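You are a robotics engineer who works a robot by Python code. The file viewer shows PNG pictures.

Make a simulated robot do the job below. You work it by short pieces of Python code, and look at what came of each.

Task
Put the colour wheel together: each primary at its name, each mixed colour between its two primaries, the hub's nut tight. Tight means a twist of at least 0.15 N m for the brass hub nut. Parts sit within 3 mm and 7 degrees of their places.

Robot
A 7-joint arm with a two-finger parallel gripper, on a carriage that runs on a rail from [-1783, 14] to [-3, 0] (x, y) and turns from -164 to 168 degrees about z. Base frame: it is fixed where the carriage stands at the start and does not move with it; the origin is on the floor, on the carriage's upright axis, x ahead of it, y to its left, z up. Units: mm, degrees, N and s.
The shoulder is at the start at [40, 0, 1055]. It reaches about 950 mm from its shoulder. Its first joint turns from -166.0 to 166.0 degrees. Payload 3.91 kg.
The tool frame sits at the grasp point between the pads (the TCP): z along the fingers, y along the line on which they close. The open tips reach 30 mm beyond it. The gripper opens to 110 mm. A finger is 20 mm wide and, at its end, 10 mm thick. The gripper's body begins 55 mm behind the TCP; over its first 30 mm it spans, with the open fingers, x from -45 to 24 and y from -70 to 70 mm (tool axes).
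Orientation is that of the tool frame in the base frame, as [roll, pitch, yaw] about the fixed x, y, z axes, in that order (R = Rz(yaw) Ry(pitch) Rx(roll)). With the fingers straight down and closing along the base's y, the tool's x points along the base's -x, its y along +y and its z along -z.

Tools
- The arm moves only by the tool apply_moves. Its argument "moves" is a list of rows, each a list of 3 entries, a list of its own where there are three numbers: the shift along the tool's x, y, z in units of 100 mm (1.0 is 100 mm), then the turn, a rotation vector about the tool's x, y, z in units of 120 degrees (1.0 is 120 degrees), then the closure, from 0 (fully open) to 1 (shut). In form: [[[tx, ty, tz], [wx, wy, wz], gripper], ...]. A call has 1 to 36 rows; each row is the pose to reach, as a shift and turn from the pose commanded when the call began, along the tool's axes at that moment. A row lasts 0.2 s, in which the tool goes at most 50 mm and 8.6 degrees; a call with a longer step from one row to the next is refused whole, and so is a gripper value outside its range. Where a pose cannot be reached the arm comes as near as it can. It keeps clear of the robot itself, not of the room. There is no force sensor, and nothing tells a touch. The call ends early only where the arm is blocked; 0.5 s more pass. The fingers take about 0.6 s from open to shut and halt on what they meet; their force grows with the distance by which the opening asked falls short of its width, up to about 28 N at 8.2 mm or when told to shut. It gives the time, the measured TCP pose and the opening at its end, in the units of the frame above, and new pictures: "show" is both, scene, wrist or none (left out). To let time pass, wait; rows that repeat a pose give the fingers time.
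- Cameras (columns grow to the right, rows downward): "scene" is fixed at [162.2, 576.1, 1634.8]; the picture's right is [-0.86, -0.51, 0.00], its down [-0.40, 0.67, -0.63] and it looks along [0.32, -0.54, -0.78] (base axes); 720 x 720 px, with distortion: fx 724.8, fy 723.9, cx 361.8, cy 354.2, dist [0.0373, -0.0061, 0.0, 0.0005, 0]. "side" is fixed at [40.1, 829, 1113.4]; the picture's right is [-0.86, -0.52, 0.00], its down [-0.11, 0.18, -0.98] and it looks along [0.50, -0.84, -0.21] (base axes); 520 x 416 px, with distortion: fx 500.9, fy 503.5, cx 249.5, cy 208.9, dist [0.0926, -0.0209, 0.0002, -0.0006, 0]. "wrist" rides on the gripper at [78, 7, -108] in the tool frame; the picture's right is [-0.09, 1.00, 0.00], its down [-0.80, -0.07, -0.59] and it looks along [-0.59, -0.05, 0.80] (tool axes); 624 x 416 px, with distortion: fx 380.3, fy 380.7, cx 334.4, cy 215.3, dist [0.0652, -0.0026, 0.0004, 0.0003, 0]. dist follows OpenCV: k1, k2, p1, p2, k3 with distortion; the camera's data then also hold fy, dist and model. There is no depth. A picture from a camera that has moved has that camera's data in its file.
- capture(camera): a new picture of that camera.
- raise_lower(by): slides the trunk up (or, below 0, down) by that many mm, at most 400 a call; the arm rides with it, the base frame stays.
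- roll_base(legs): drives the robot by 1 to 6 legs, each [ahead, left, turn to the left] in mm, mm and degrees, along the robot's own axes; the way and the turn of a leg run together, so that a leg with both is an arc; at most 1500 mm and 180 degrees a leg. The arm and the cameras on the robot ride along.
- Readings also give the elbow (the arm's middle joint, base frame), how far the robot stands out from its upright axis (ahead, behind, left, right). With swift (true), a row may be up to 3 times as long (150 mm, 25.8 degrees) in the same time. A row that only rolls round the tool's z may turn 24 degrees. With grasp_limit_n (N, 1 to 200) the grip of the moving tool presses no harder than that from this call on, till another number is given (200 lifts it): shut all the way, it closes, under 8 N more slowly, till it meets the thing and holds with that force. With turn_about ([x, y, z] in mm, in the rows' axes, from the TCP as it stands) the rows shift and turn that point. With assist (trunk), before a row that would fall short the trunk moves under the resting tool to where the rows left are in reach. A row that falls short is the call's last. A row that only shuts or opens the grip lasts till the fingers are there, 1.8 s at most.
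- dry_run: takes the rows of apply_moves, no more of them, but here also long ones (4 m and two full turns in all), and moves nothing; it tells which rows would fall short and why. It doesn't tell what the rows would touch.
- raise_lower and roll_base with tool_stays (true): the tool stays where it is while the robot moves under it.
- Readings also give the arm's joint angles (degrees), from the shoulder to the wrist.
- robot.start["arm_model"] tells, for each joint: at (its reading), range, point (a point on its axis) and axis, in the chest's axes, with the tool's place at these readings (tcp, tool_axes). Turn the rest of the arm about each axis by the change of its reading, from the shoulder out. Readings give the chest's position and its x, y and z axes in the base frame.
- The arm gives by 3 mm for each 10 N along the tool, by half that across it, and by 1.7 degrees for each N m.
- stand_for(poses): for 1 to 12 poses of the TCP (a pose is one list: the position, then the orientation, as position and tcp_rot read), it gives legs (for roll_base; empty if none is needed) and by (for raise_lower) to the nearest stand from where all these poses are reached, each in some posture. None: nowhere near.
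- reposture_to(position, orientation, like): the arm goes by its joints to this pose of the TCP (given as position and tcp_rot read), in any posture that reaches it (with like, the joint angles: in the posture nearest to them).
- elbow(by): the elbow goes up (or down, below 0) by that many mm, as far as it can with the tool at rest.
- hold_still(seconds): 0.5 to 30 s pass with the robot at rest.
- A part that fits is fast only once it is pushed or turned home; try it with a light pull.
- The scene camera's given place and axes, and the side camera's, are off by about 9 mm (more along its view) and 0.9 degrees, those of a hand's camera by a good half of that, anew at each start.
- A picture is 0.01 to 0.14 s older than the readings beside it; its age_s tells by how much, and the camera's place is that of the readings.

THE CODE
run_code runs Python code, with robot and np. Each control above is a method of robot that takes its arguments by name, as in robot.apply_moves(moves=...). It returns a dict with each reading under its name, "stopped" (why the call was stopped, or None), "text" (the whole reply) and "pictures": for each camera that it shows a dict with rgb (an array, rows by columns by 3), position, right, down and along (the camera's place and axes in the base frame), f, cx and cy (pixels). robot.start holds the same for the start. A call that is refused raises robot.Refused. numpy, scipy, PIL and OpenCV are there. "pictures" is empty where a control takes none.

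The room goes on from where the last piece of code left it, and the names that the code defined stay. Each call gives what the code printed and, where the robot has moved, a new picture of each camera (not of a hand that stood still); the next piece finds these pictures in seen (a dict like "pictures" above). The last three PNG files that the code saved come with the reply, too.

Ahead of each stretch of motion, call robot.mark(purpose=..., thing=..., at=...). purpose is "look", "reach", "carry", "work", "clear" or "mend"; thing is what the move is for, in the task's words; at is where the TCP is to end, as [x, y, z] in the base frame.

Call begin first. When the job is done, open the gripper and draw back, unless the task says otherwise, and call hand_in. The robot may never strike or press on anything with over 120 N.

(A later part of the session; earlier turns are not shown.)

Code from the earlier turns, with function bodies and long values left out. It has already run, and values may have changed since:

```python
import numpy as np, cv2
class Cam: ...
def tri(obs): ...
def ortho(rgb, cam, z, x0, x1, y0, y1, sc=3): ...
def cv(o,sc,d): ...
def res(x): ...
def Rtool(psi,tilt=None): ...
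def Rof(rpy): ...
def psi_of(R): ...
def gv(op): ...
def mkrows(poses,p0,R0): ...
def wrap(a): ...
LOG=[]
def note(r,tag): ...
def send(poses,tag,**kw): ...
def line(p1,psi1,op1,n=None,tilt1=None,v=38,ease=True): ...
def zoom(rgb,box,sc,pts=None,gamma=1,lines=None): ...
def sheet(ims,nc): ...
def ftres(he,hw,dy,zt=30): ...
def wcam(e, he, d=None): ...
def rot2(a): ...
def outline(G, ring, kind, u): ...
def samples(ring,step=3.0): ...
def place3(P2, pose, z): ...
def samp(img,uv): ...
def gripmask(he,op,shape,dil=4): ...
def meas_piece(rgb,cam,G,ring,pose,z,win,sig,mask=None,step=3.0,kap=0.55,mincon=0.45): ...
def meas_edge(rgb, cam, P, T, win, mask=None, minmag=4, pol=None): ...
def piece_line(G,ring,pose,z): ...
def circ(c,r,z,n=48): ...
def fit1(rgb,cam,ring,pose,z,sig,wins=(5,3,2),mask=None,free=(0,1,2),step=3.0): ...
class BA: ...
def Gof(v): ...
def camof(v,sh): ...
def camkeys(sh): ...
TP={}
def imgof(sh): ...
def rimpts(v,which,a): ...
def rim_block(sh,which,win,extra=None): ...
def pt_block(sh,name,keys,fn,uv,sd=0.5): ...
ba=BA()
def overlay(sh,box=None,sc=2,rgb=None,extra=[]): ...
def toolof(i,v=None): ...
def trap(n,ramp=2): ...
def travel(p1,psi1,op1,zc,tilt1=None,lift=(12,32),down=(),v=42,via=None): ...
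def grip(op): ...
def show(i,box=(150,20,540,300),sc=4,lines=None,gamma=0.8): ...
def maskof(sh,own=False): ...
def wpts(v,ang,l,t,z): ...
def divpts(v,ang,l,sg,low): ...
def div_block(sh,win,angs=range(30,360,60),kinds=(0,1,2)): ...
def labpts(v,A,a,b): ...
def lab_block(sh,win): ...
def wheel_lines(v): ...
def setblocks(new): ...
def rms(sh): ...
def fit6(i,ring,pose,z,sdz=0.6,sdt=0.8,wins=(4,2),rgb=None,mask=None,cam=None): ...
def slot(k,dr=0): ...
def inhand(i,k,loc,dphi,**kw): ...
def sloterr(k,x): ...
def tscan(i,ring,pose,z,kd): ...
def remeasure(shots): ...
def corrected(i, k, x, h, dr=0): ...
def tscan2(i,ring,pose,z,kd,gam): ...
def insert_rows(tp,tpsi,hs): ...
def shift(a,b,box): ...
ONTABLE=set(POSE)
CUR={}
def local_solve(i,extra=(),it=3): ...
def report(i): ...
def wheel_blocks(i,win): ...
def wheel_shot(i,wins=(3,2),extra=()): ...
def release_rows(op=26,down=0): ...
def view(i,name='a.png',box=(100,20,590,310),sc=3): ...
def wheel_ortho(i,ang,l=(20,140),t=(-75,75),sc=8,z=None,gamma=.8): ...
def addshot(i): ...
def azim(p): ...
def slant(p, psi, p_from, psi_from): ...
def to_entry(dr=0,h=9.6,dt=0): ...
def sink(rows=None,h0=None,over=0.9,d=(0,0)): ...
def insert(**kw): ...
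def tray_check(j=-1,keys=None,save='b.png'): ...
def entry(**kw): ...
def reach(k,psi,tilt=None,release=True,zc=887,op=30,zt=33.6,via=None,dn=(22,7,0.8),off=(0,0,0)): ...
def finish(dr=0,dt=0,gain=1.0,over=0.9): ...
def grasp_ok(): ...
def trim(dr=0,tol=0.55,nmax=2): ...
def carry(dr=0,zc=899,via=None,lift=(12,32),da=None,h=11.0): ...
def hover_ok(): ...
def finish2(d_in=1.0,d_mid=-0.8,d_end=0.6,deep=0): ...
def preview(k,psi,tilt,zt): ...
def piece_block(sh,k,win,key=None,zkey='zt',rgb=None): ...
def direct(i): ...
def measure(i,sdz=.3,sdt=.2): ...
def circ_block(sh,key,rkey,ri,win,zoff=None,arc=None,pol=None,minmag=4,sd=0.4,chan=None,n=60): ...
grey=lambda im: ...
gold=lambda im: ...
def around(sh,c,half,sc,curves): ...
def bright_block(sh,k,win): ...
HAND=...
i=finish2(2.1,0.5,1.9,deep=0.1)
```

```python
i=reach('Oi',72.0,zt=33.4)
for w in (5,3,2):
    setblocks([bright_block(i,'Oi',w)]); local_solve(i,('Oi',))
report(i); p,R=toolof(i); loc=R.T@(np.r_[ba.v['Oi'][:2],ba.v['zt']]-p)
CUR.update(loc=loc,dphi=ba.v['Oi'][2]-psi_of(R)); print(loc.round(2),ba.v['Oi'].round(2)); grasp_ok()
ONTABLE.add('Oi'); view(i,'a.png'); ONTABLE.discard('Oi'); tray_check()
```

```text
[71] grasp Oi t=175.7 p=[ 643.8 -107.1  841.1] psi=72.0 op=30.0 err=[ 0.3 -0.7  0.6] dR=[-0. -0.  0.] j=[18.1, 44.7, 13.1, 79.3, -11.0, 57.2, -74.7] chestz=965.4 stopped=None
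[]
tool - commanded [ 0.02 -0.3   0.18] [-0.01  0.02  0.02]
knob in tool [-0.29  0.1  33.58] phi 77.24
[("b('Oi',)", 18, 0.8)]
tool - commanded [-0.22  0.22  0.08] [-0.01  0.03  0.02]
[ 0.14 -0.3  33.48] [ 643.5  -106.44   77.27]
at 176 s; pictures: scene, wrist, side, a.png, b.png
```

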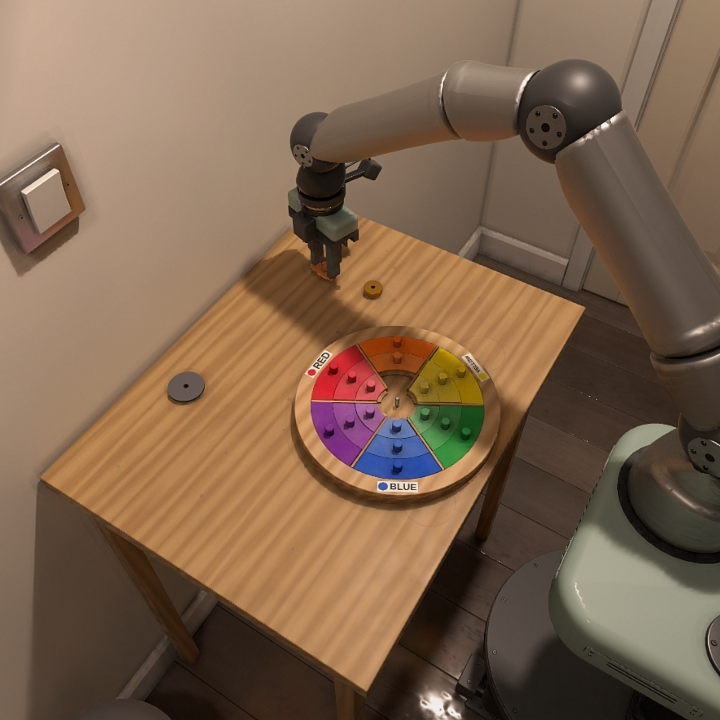

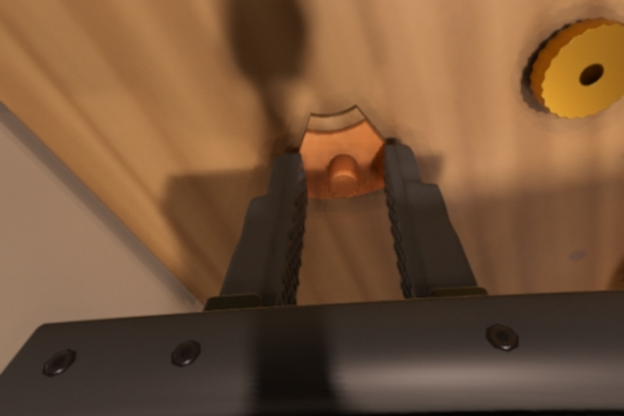

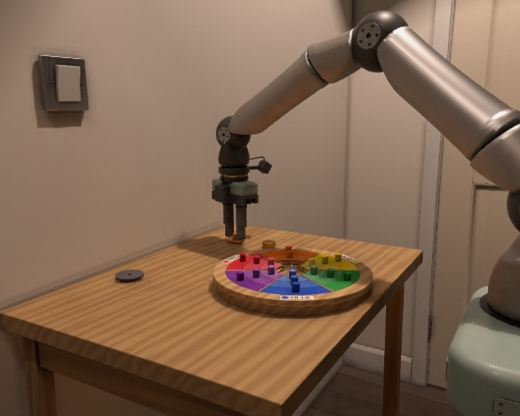

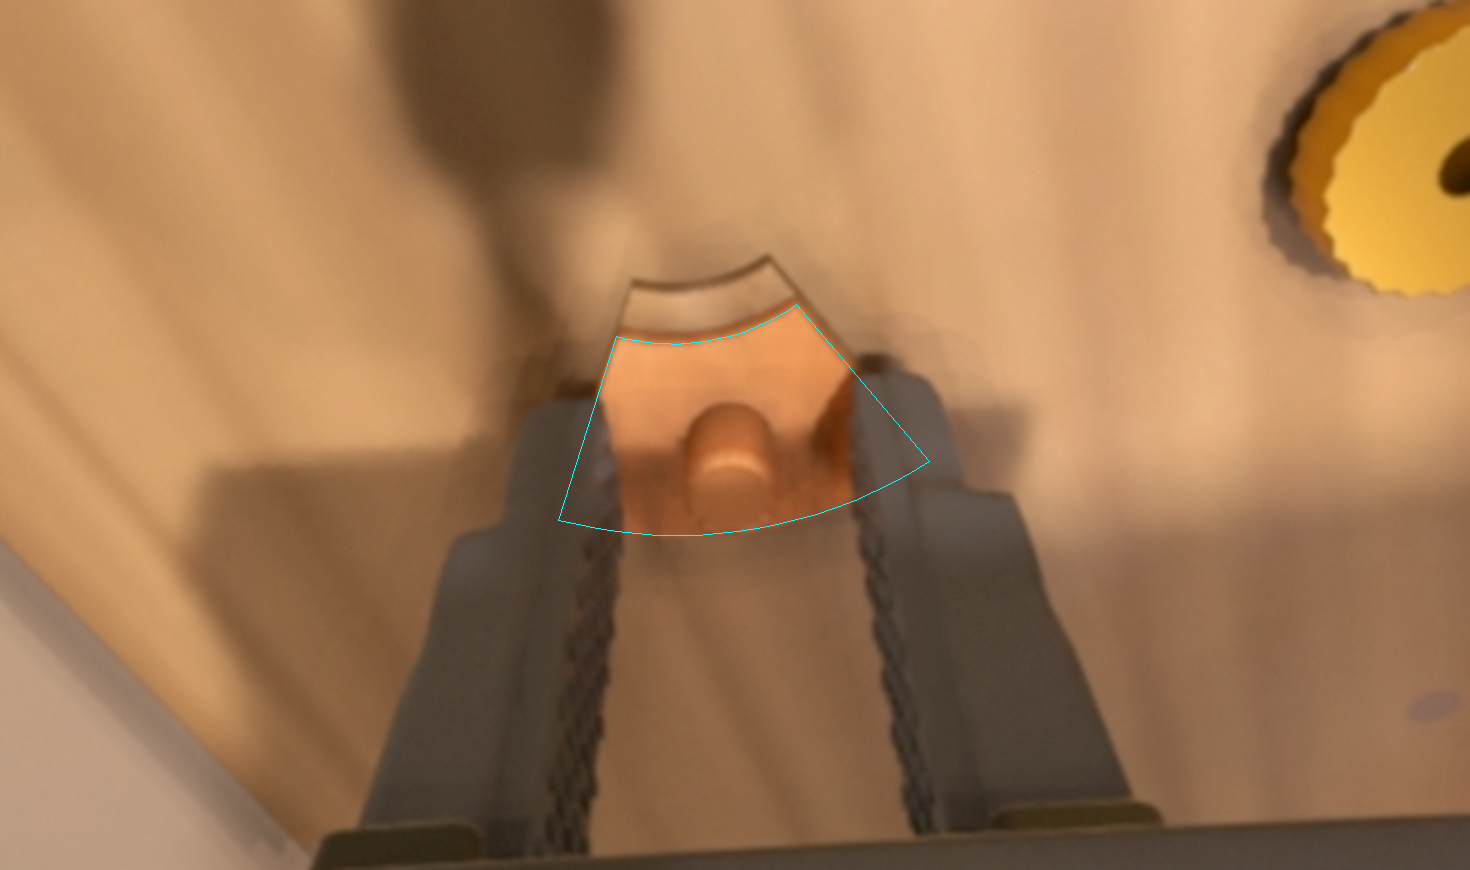

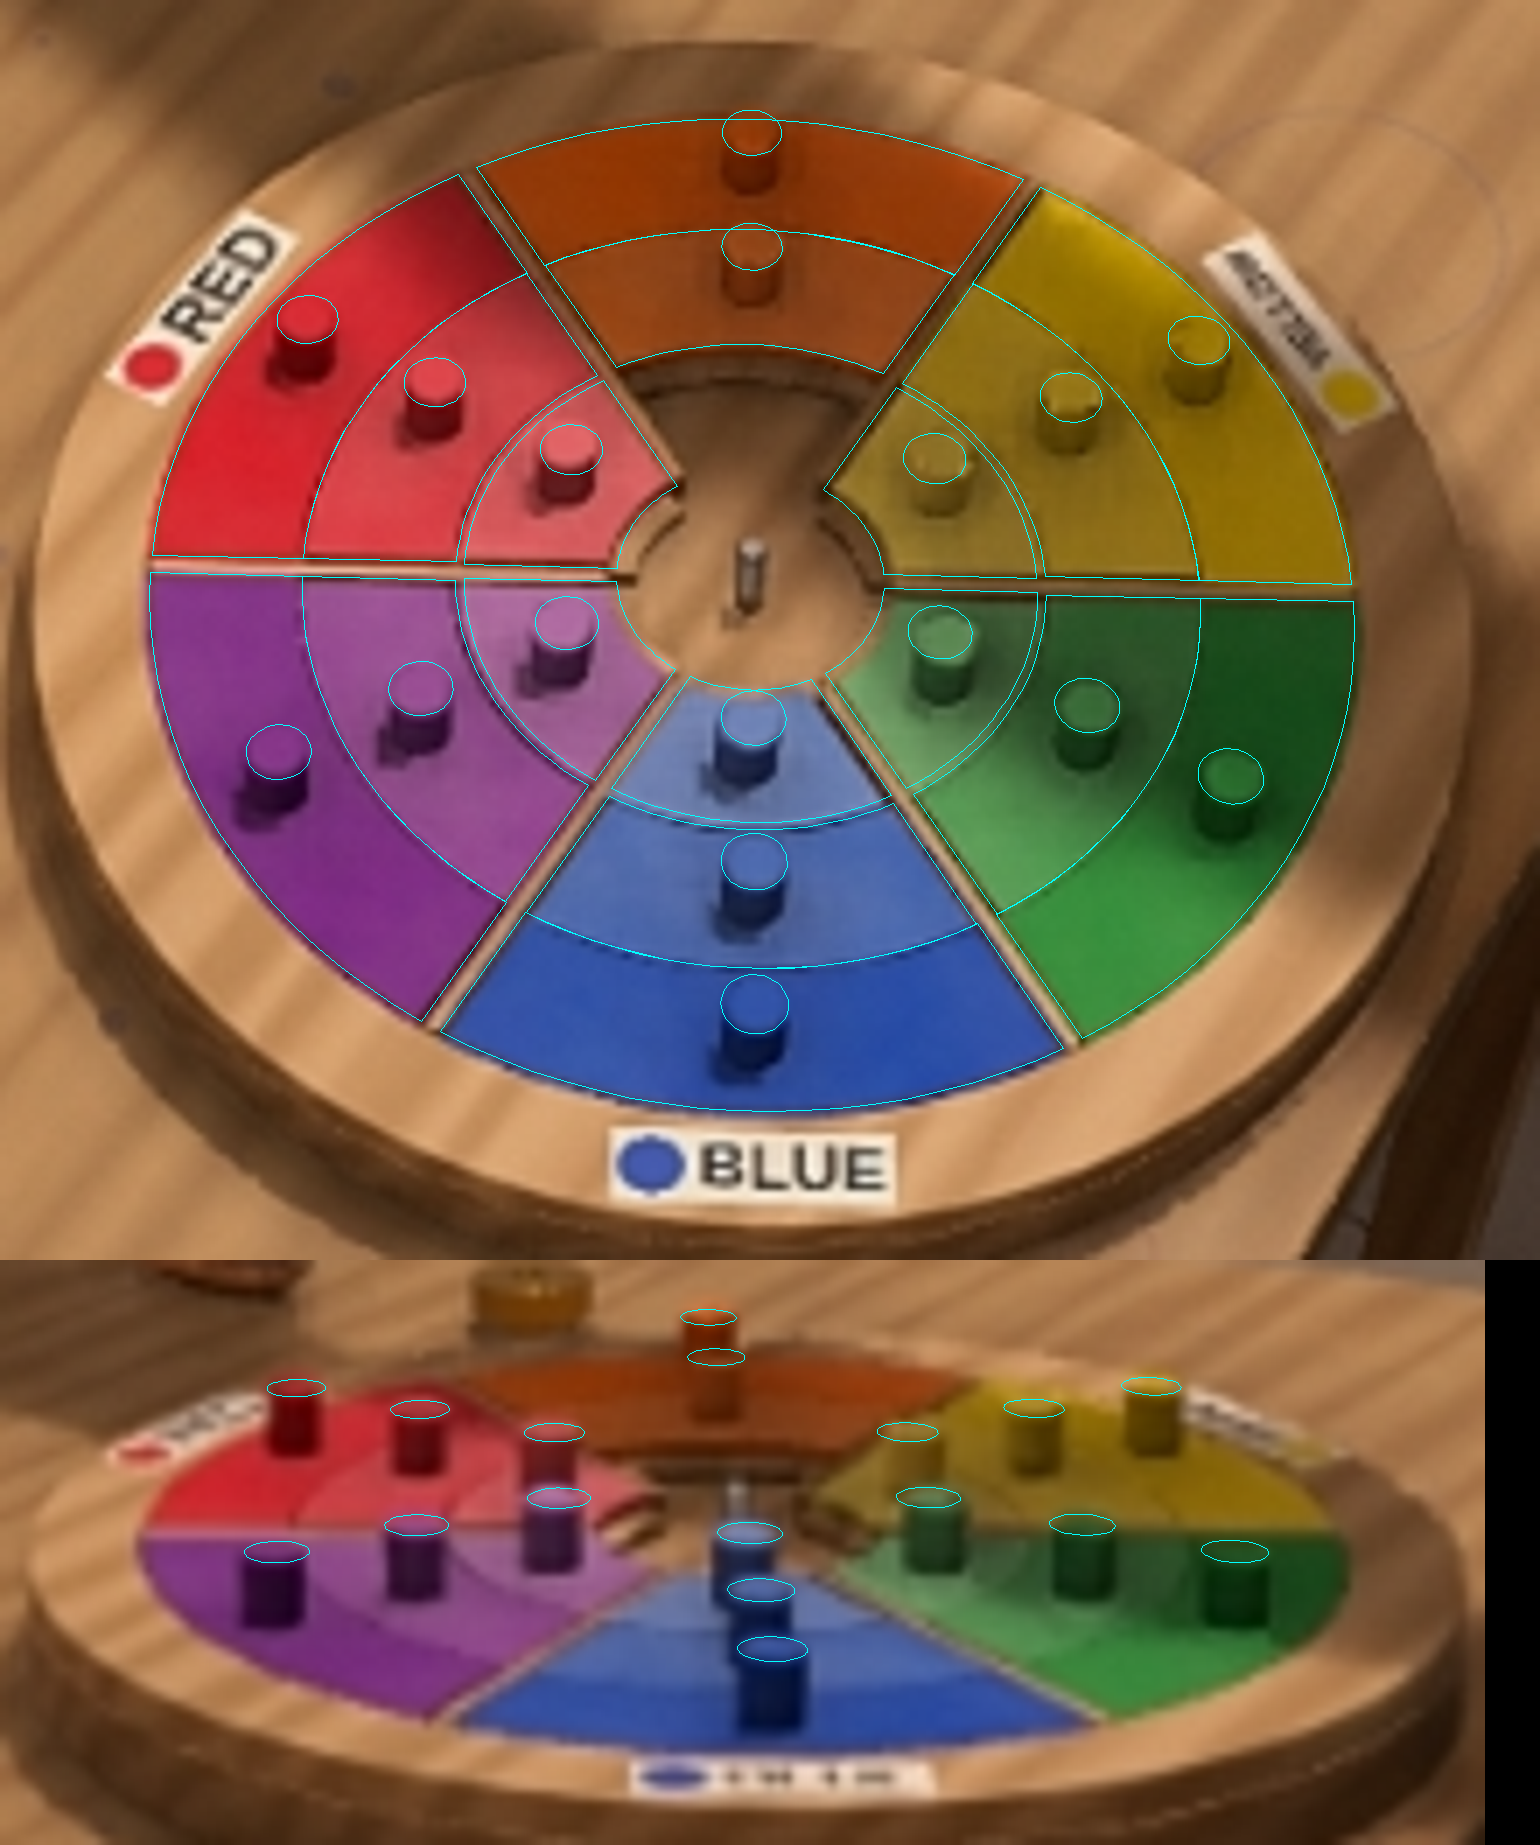

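```python
i=carry(dr=2.1); view(i,'b.png')
```

```text
[72] mouth Oi t=181.4 p=[433.9  34.4 870.6] psi=-65.7 op=10.4 err=[ 0.1 -0.1  0.4] dR=[ 0.21 -0.23 -0.01] j=[-14.2, 14.7, -10.4, 124.9, 4.2, 40.5, 66.6] chestz=965.4 stopped=None
[("r('in',)", 27, 2.1), ("r('out',)", 25, 1.0), ('d()', 147, 0.7), ('l()', 64, 0.6)]
tool - commanded [-0.18 -0.58 -0.93] [ 0.11 -0.18  0.13]
fit: in hand [-0.27  0.42 33.48] dphi 0.82 sd 0.5 [0, 6, 8, 2] | slot error [ 3.05  0.24  0.94 10.77]
direct: slot error [ 2.61 -0.14  0.12 10.77]
at 181 s; pictures: scene, wrist, side, b.png
```

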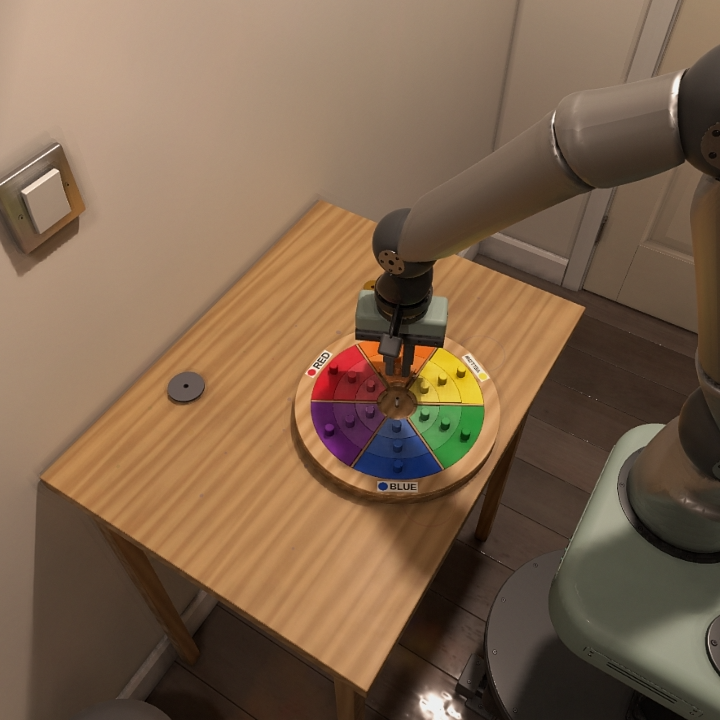

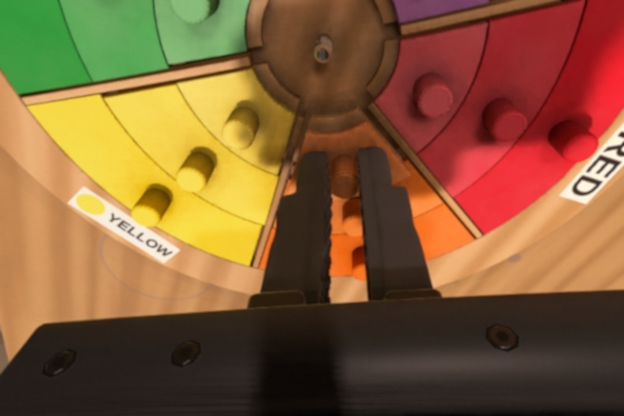

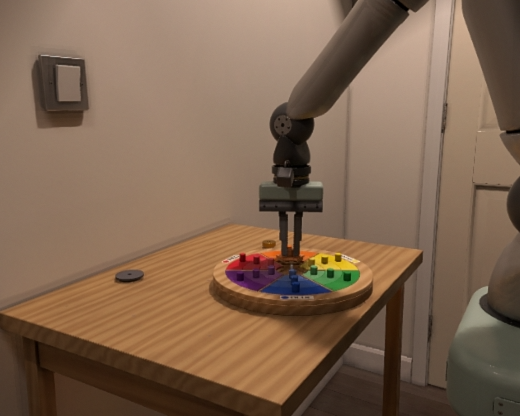

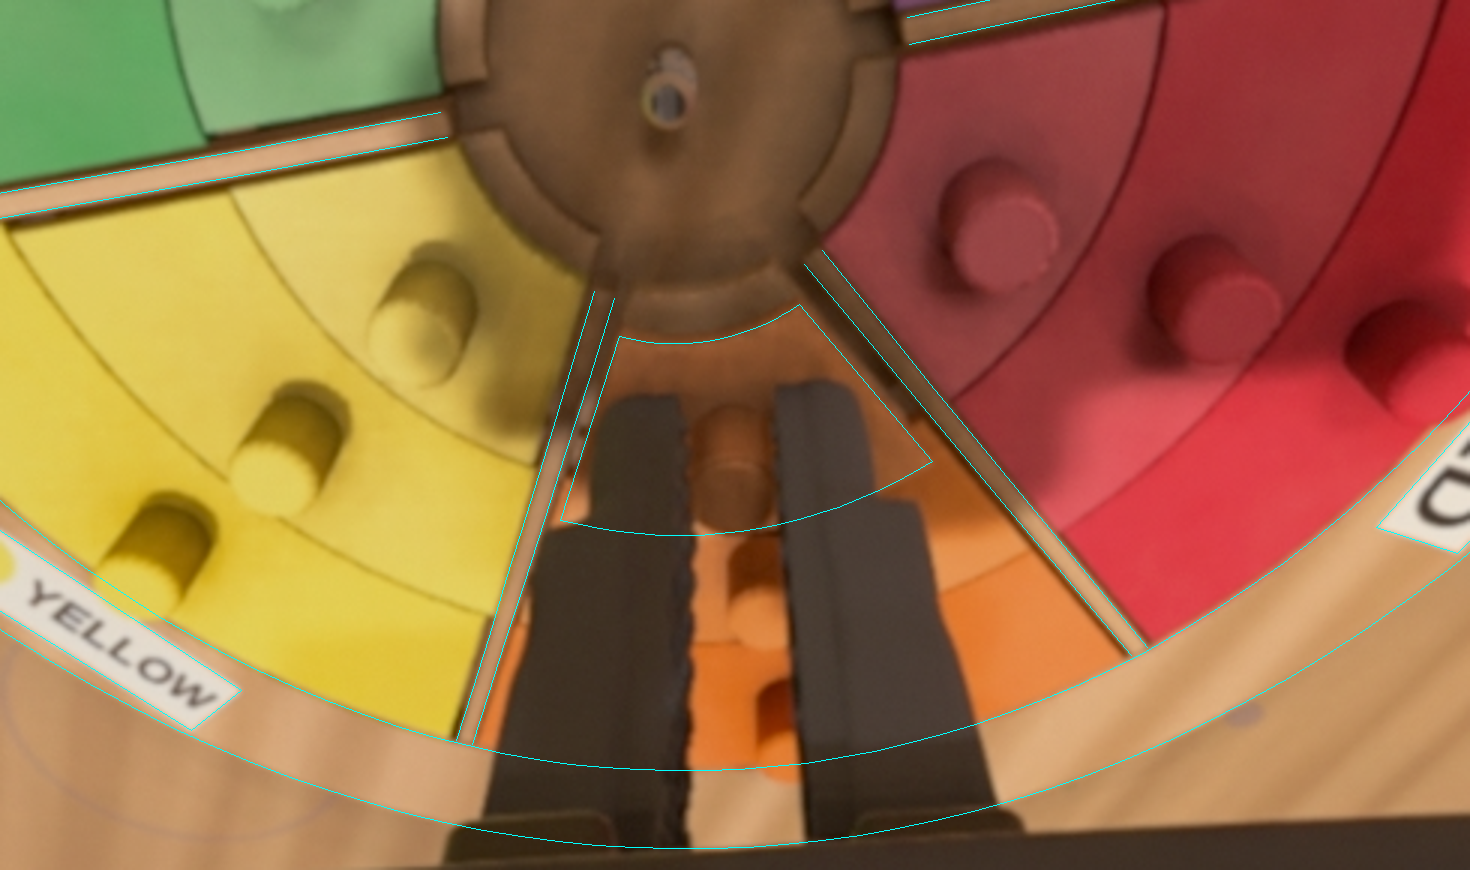

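```python
i=finish2(2.1,0.8,1.9,deep=0.2); show(i,(150,0,540,280),4).save('a.png')
```

```text
first step [-0.13  0.51 -1.17] -0.12
[73] in Oi t=182.8 p=[433.7  36.8 859. ] psi=-65.7 op=10.4 err=[0.1 1.6 0.2] dR=[ 0.17 -0.14  0.11] j=[-14.2, 16.0, -10.1, 125.6, 4.6, 38.7, 66.4] chestz=965.4 stopped=None
[("r('in',)", 26, 2.2), ("r('out',)", 17, 0.9), ('d()', 147, 0.6), ('l()', 58, 0.9)]
tool - commanded [-0.65  0.   -0.39] [ 0.09 -0.17  0.26]
fit: in hand [-3.800e-01  3.000e-02  3.348e+01] dphi 0.03 sd 0.32 [0, 5, 10, 2] | slot error [ 1.68 -0.15  0.16 -0.05]
direct: slot error [ 1.16 -0.14  0.13 -0.05]
at 183 s; pictures: scene, wrist, side, a.png
```

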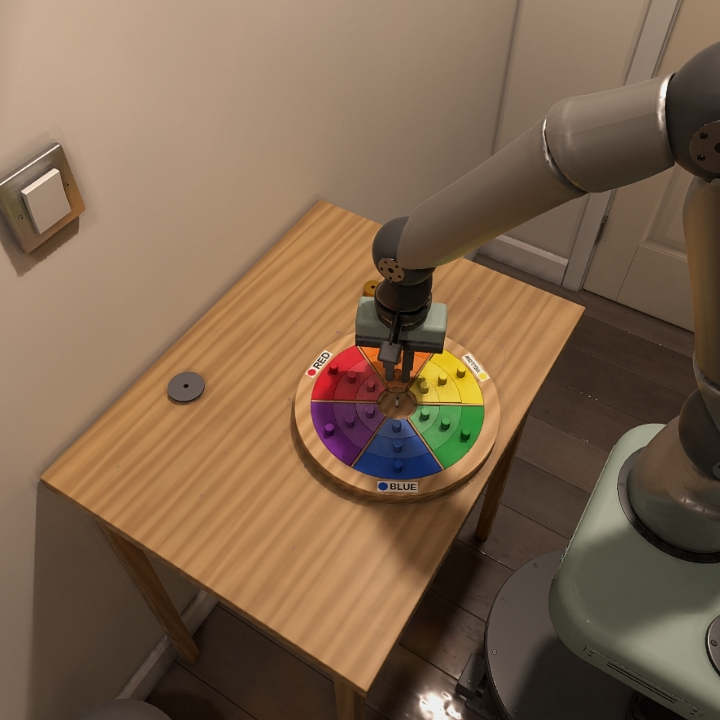

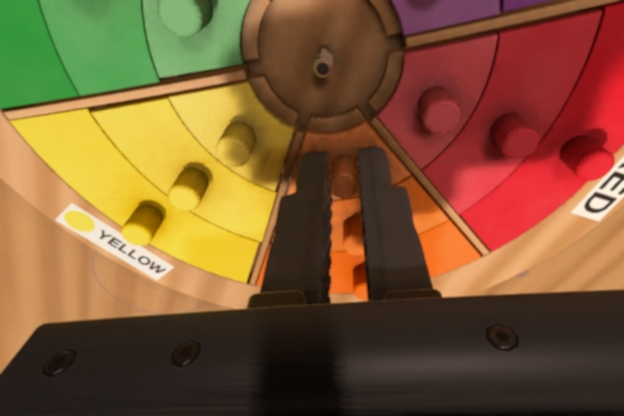

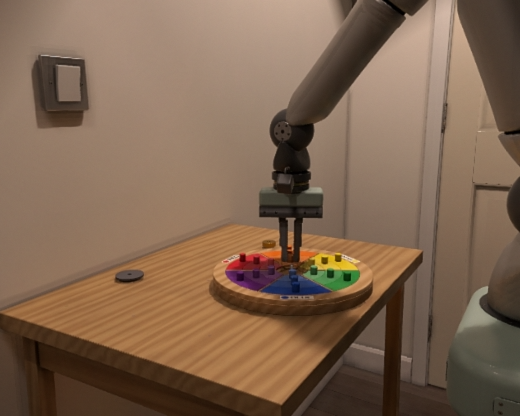

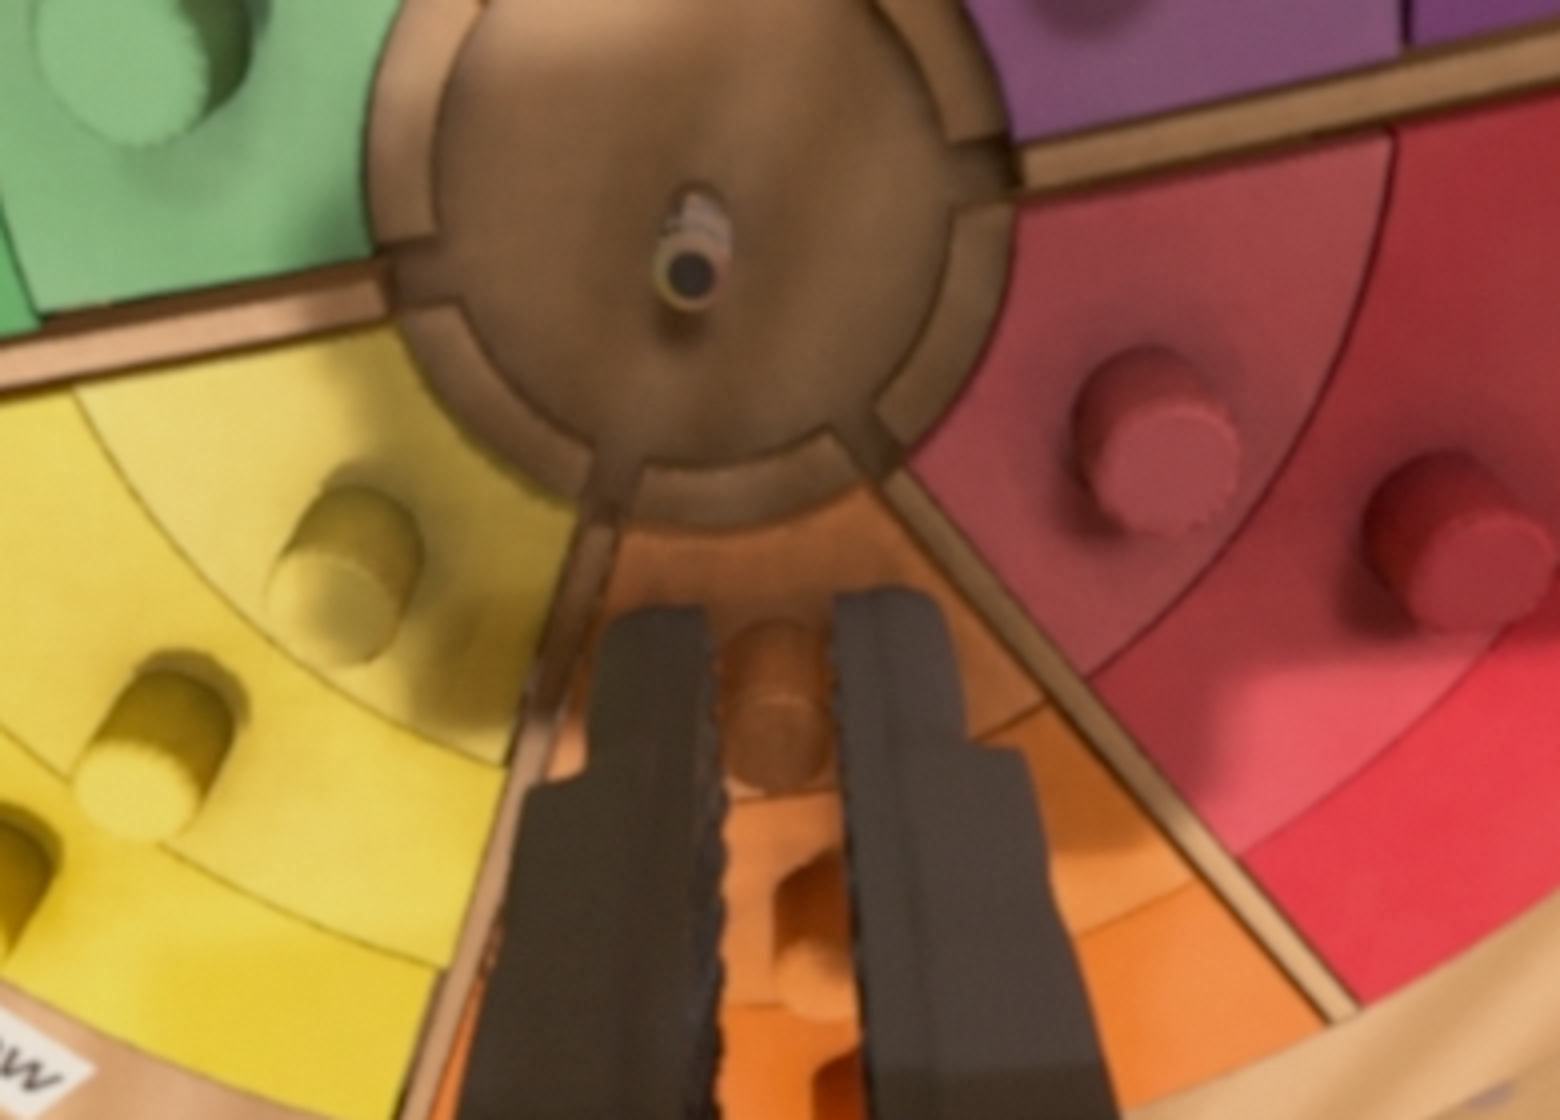

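```python
v=ba.v; c=v['wheel'][:2]; zr=v['rim'][2]; zf=v['rim'][3]
ims=[]
for sh in (73,64,58):
    ims.append(around(sh,np.r_[c,zr],95,5,[circ(c,25.3,zr),circ(c,3,zf),circ(c,2,v['zstud'][0])]))
sheet(ims,2).save('a.png')
ims=[]
for sh in (57,58,63,64,66,67,69,70,72,73):
    ims.append(around(sh,np.r_[c,828],22,9,[circ(c,3,zf),circ(c,2,v['zstud'][0])]))
sheet(ims,4).save('b.png')
ims=[]
for sh in (57,58,63,64,66,67,69,70,72,73):
    ims.append(around(sh,np.r_[c,828],22,9,[]))
sheet(ims,4).save('c.png')
```

```text
at 183 s; pictures: a.png, b.png, c.png
```

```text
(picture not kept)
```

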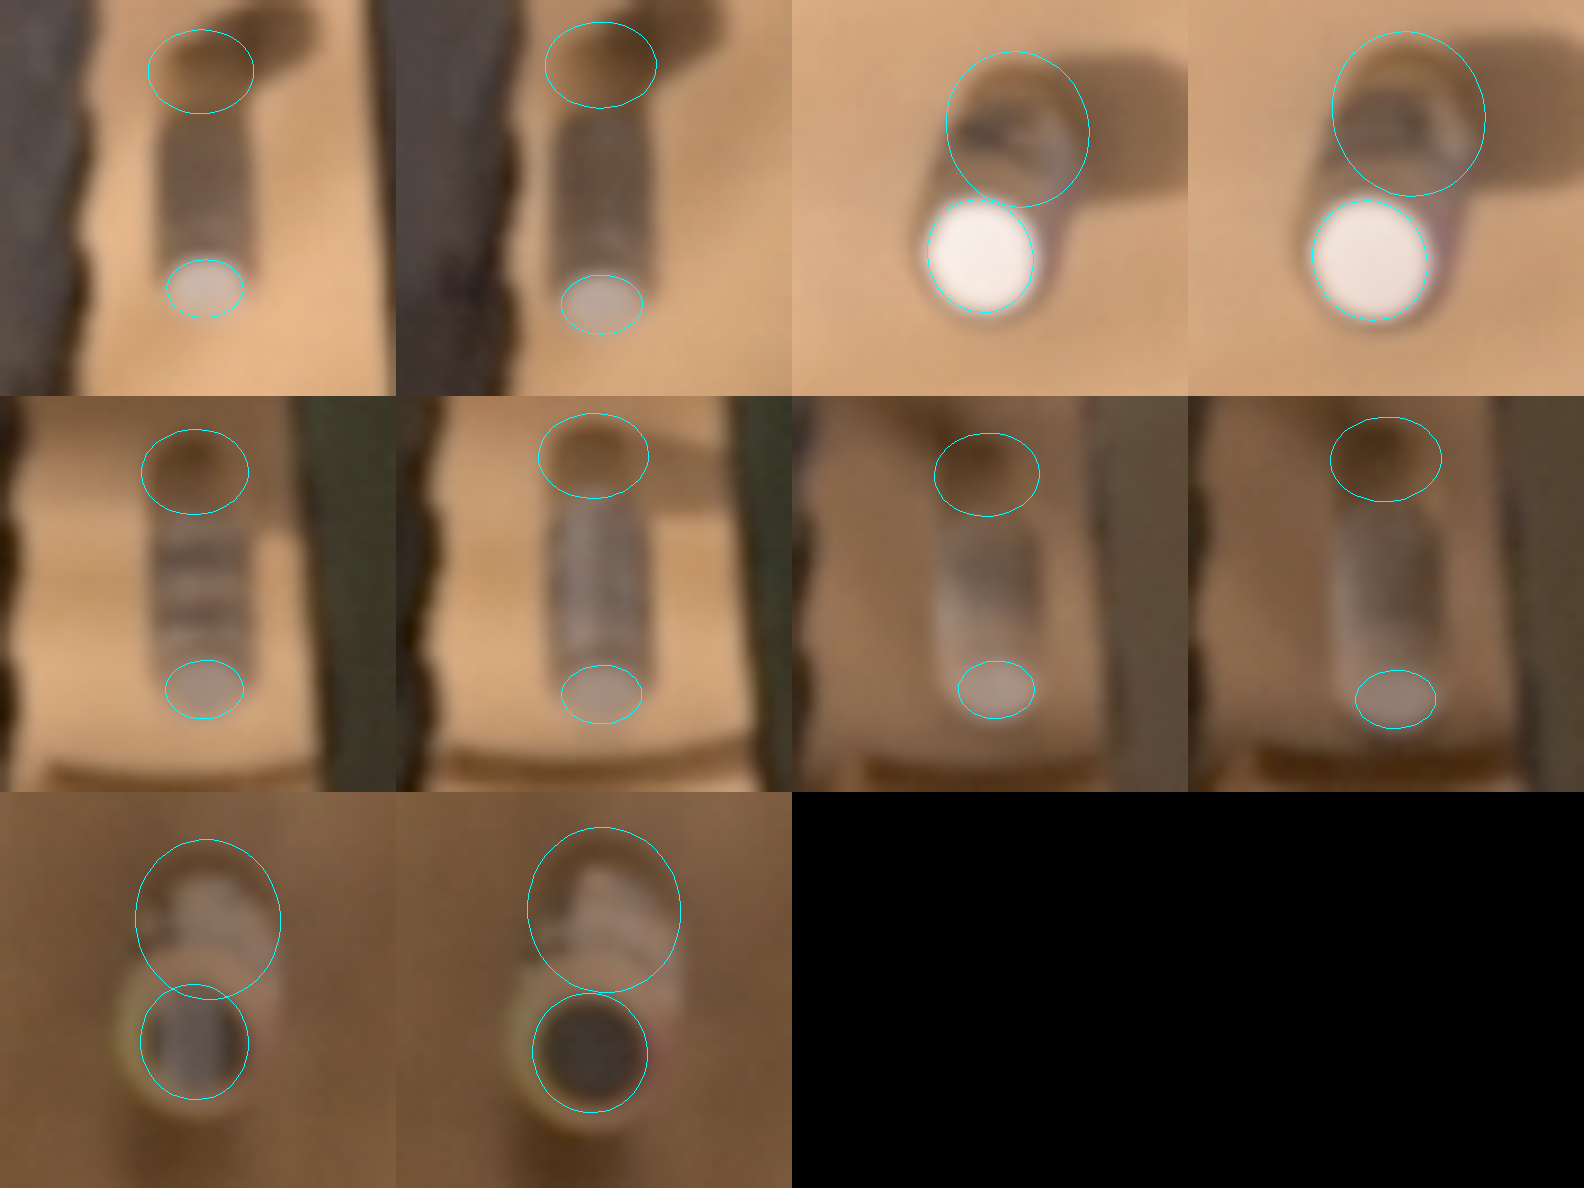

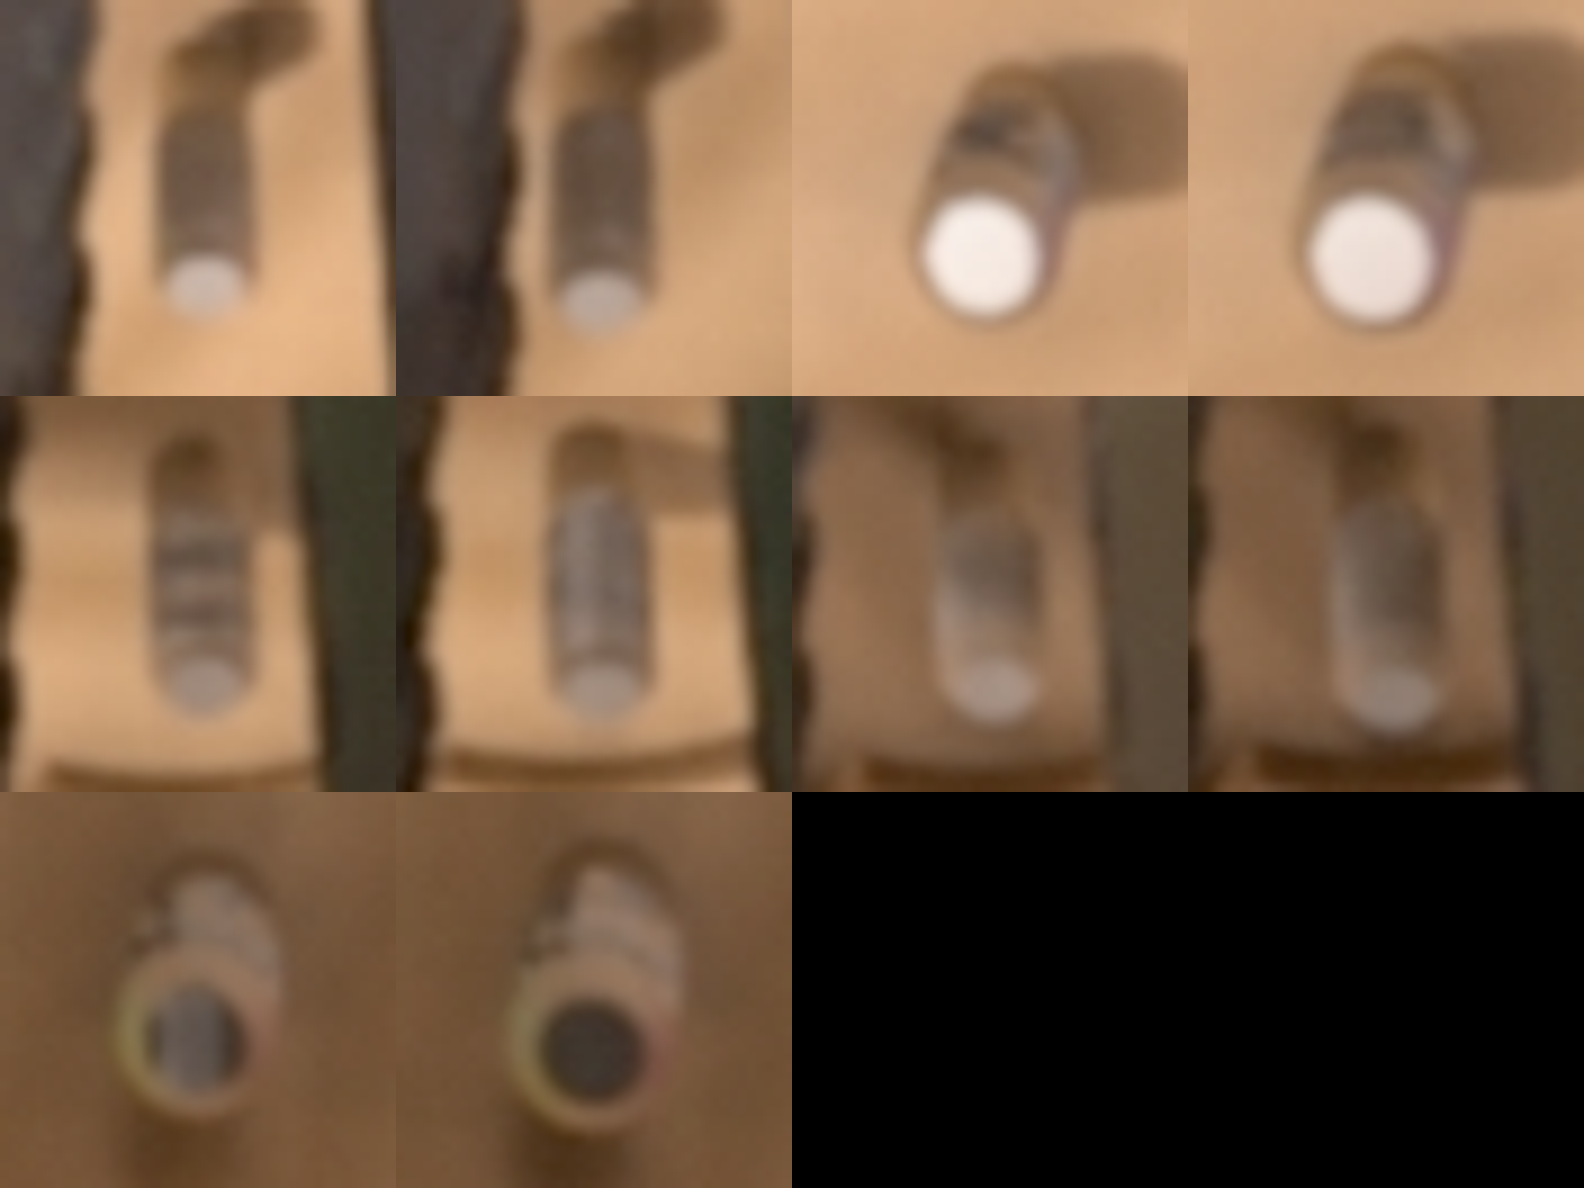

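```python
w=v['wash']; best=[]
for sh in TP:
    cam=camof(v,sh); q=(w-cam.pos)@cam.R
    if q[2]>30:
        u=cam.proj(w)
        if 20<u[0]<604 and 20<u[1]<300 and np.hypot(q[0],q[1])<1.1*q[2]:
            best.append((round(np.linalg.norm(q)),sh,round(np.degrees(np.arcsin((cam.pos[2]-w[2])/np.linalg.norm(q))))))
print(sorted(best))
ims=[]
for d,sh,el in sorted(best)[:6]:
    h=int(380*36/d)+6
    im=around(sh,w,h,8,[]); ims.append(im.resize((640,640)))
sheet(ims,3).save('a.png')
n_=v['nut']; best=[]
for sh in TP:
    cam=camof(v,sh); q=(n_-cam.pos)@cam.R
    if q[2]>30:
        u=cam.proj(n_)
        if 20<u[0]<604 and 20<u[1]<300 and np.hypot(q[0],q[1])<1.1*q[2]:
            best.append((round(np.linalg.norm(q)),sh,round(np.degrees(np.arcsin((cam.pos[2]-n_[2])/np.linalg.norm(q))))))
print(sorted(best))
ims=[]
for d,sh,el in sorted(best)[:9]:
    h=int(380*26/d)+6
    im=around(sh,n_-[0,0,5],h,8,[]); ims.append(im.resize((560,560)))
sheet(ims,3).save('b.png')
S=np.mean([LOG[j]['pics']['side']['rgb'].astype(float) for j in range(66,74)],0).astype(np.uint8)
u=camof(v,'side').proj(w).round().astype(int); u2=camof(v,'side').proj(n_).round().astype(int)
sheet([zoom(S,(u[0]-24,u[1]-16,u[0]+24,u[1]+16),18,gamma=.7),zoom(LOG[71]['pics']['side']['rgb'],(u2[0]-24,u2[1]-14,u2[0]+24,u2[1]+18),18,gamma=.7)],2).save('c.png')
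```

```text
[(178, 47, 41), (198, 35, 42)]
[(158, 71, 55), (172, 50, 49), (244, 24, 37), (249, 23, 39), (252, 22, 40), (259, 3, 45), (284, 49, 28), (290, 48, 30), (338, 2, 49), (461, 1, 47), (530, 0, 54)]
at 183 s; pictures: a.png, b.png, c.png
```

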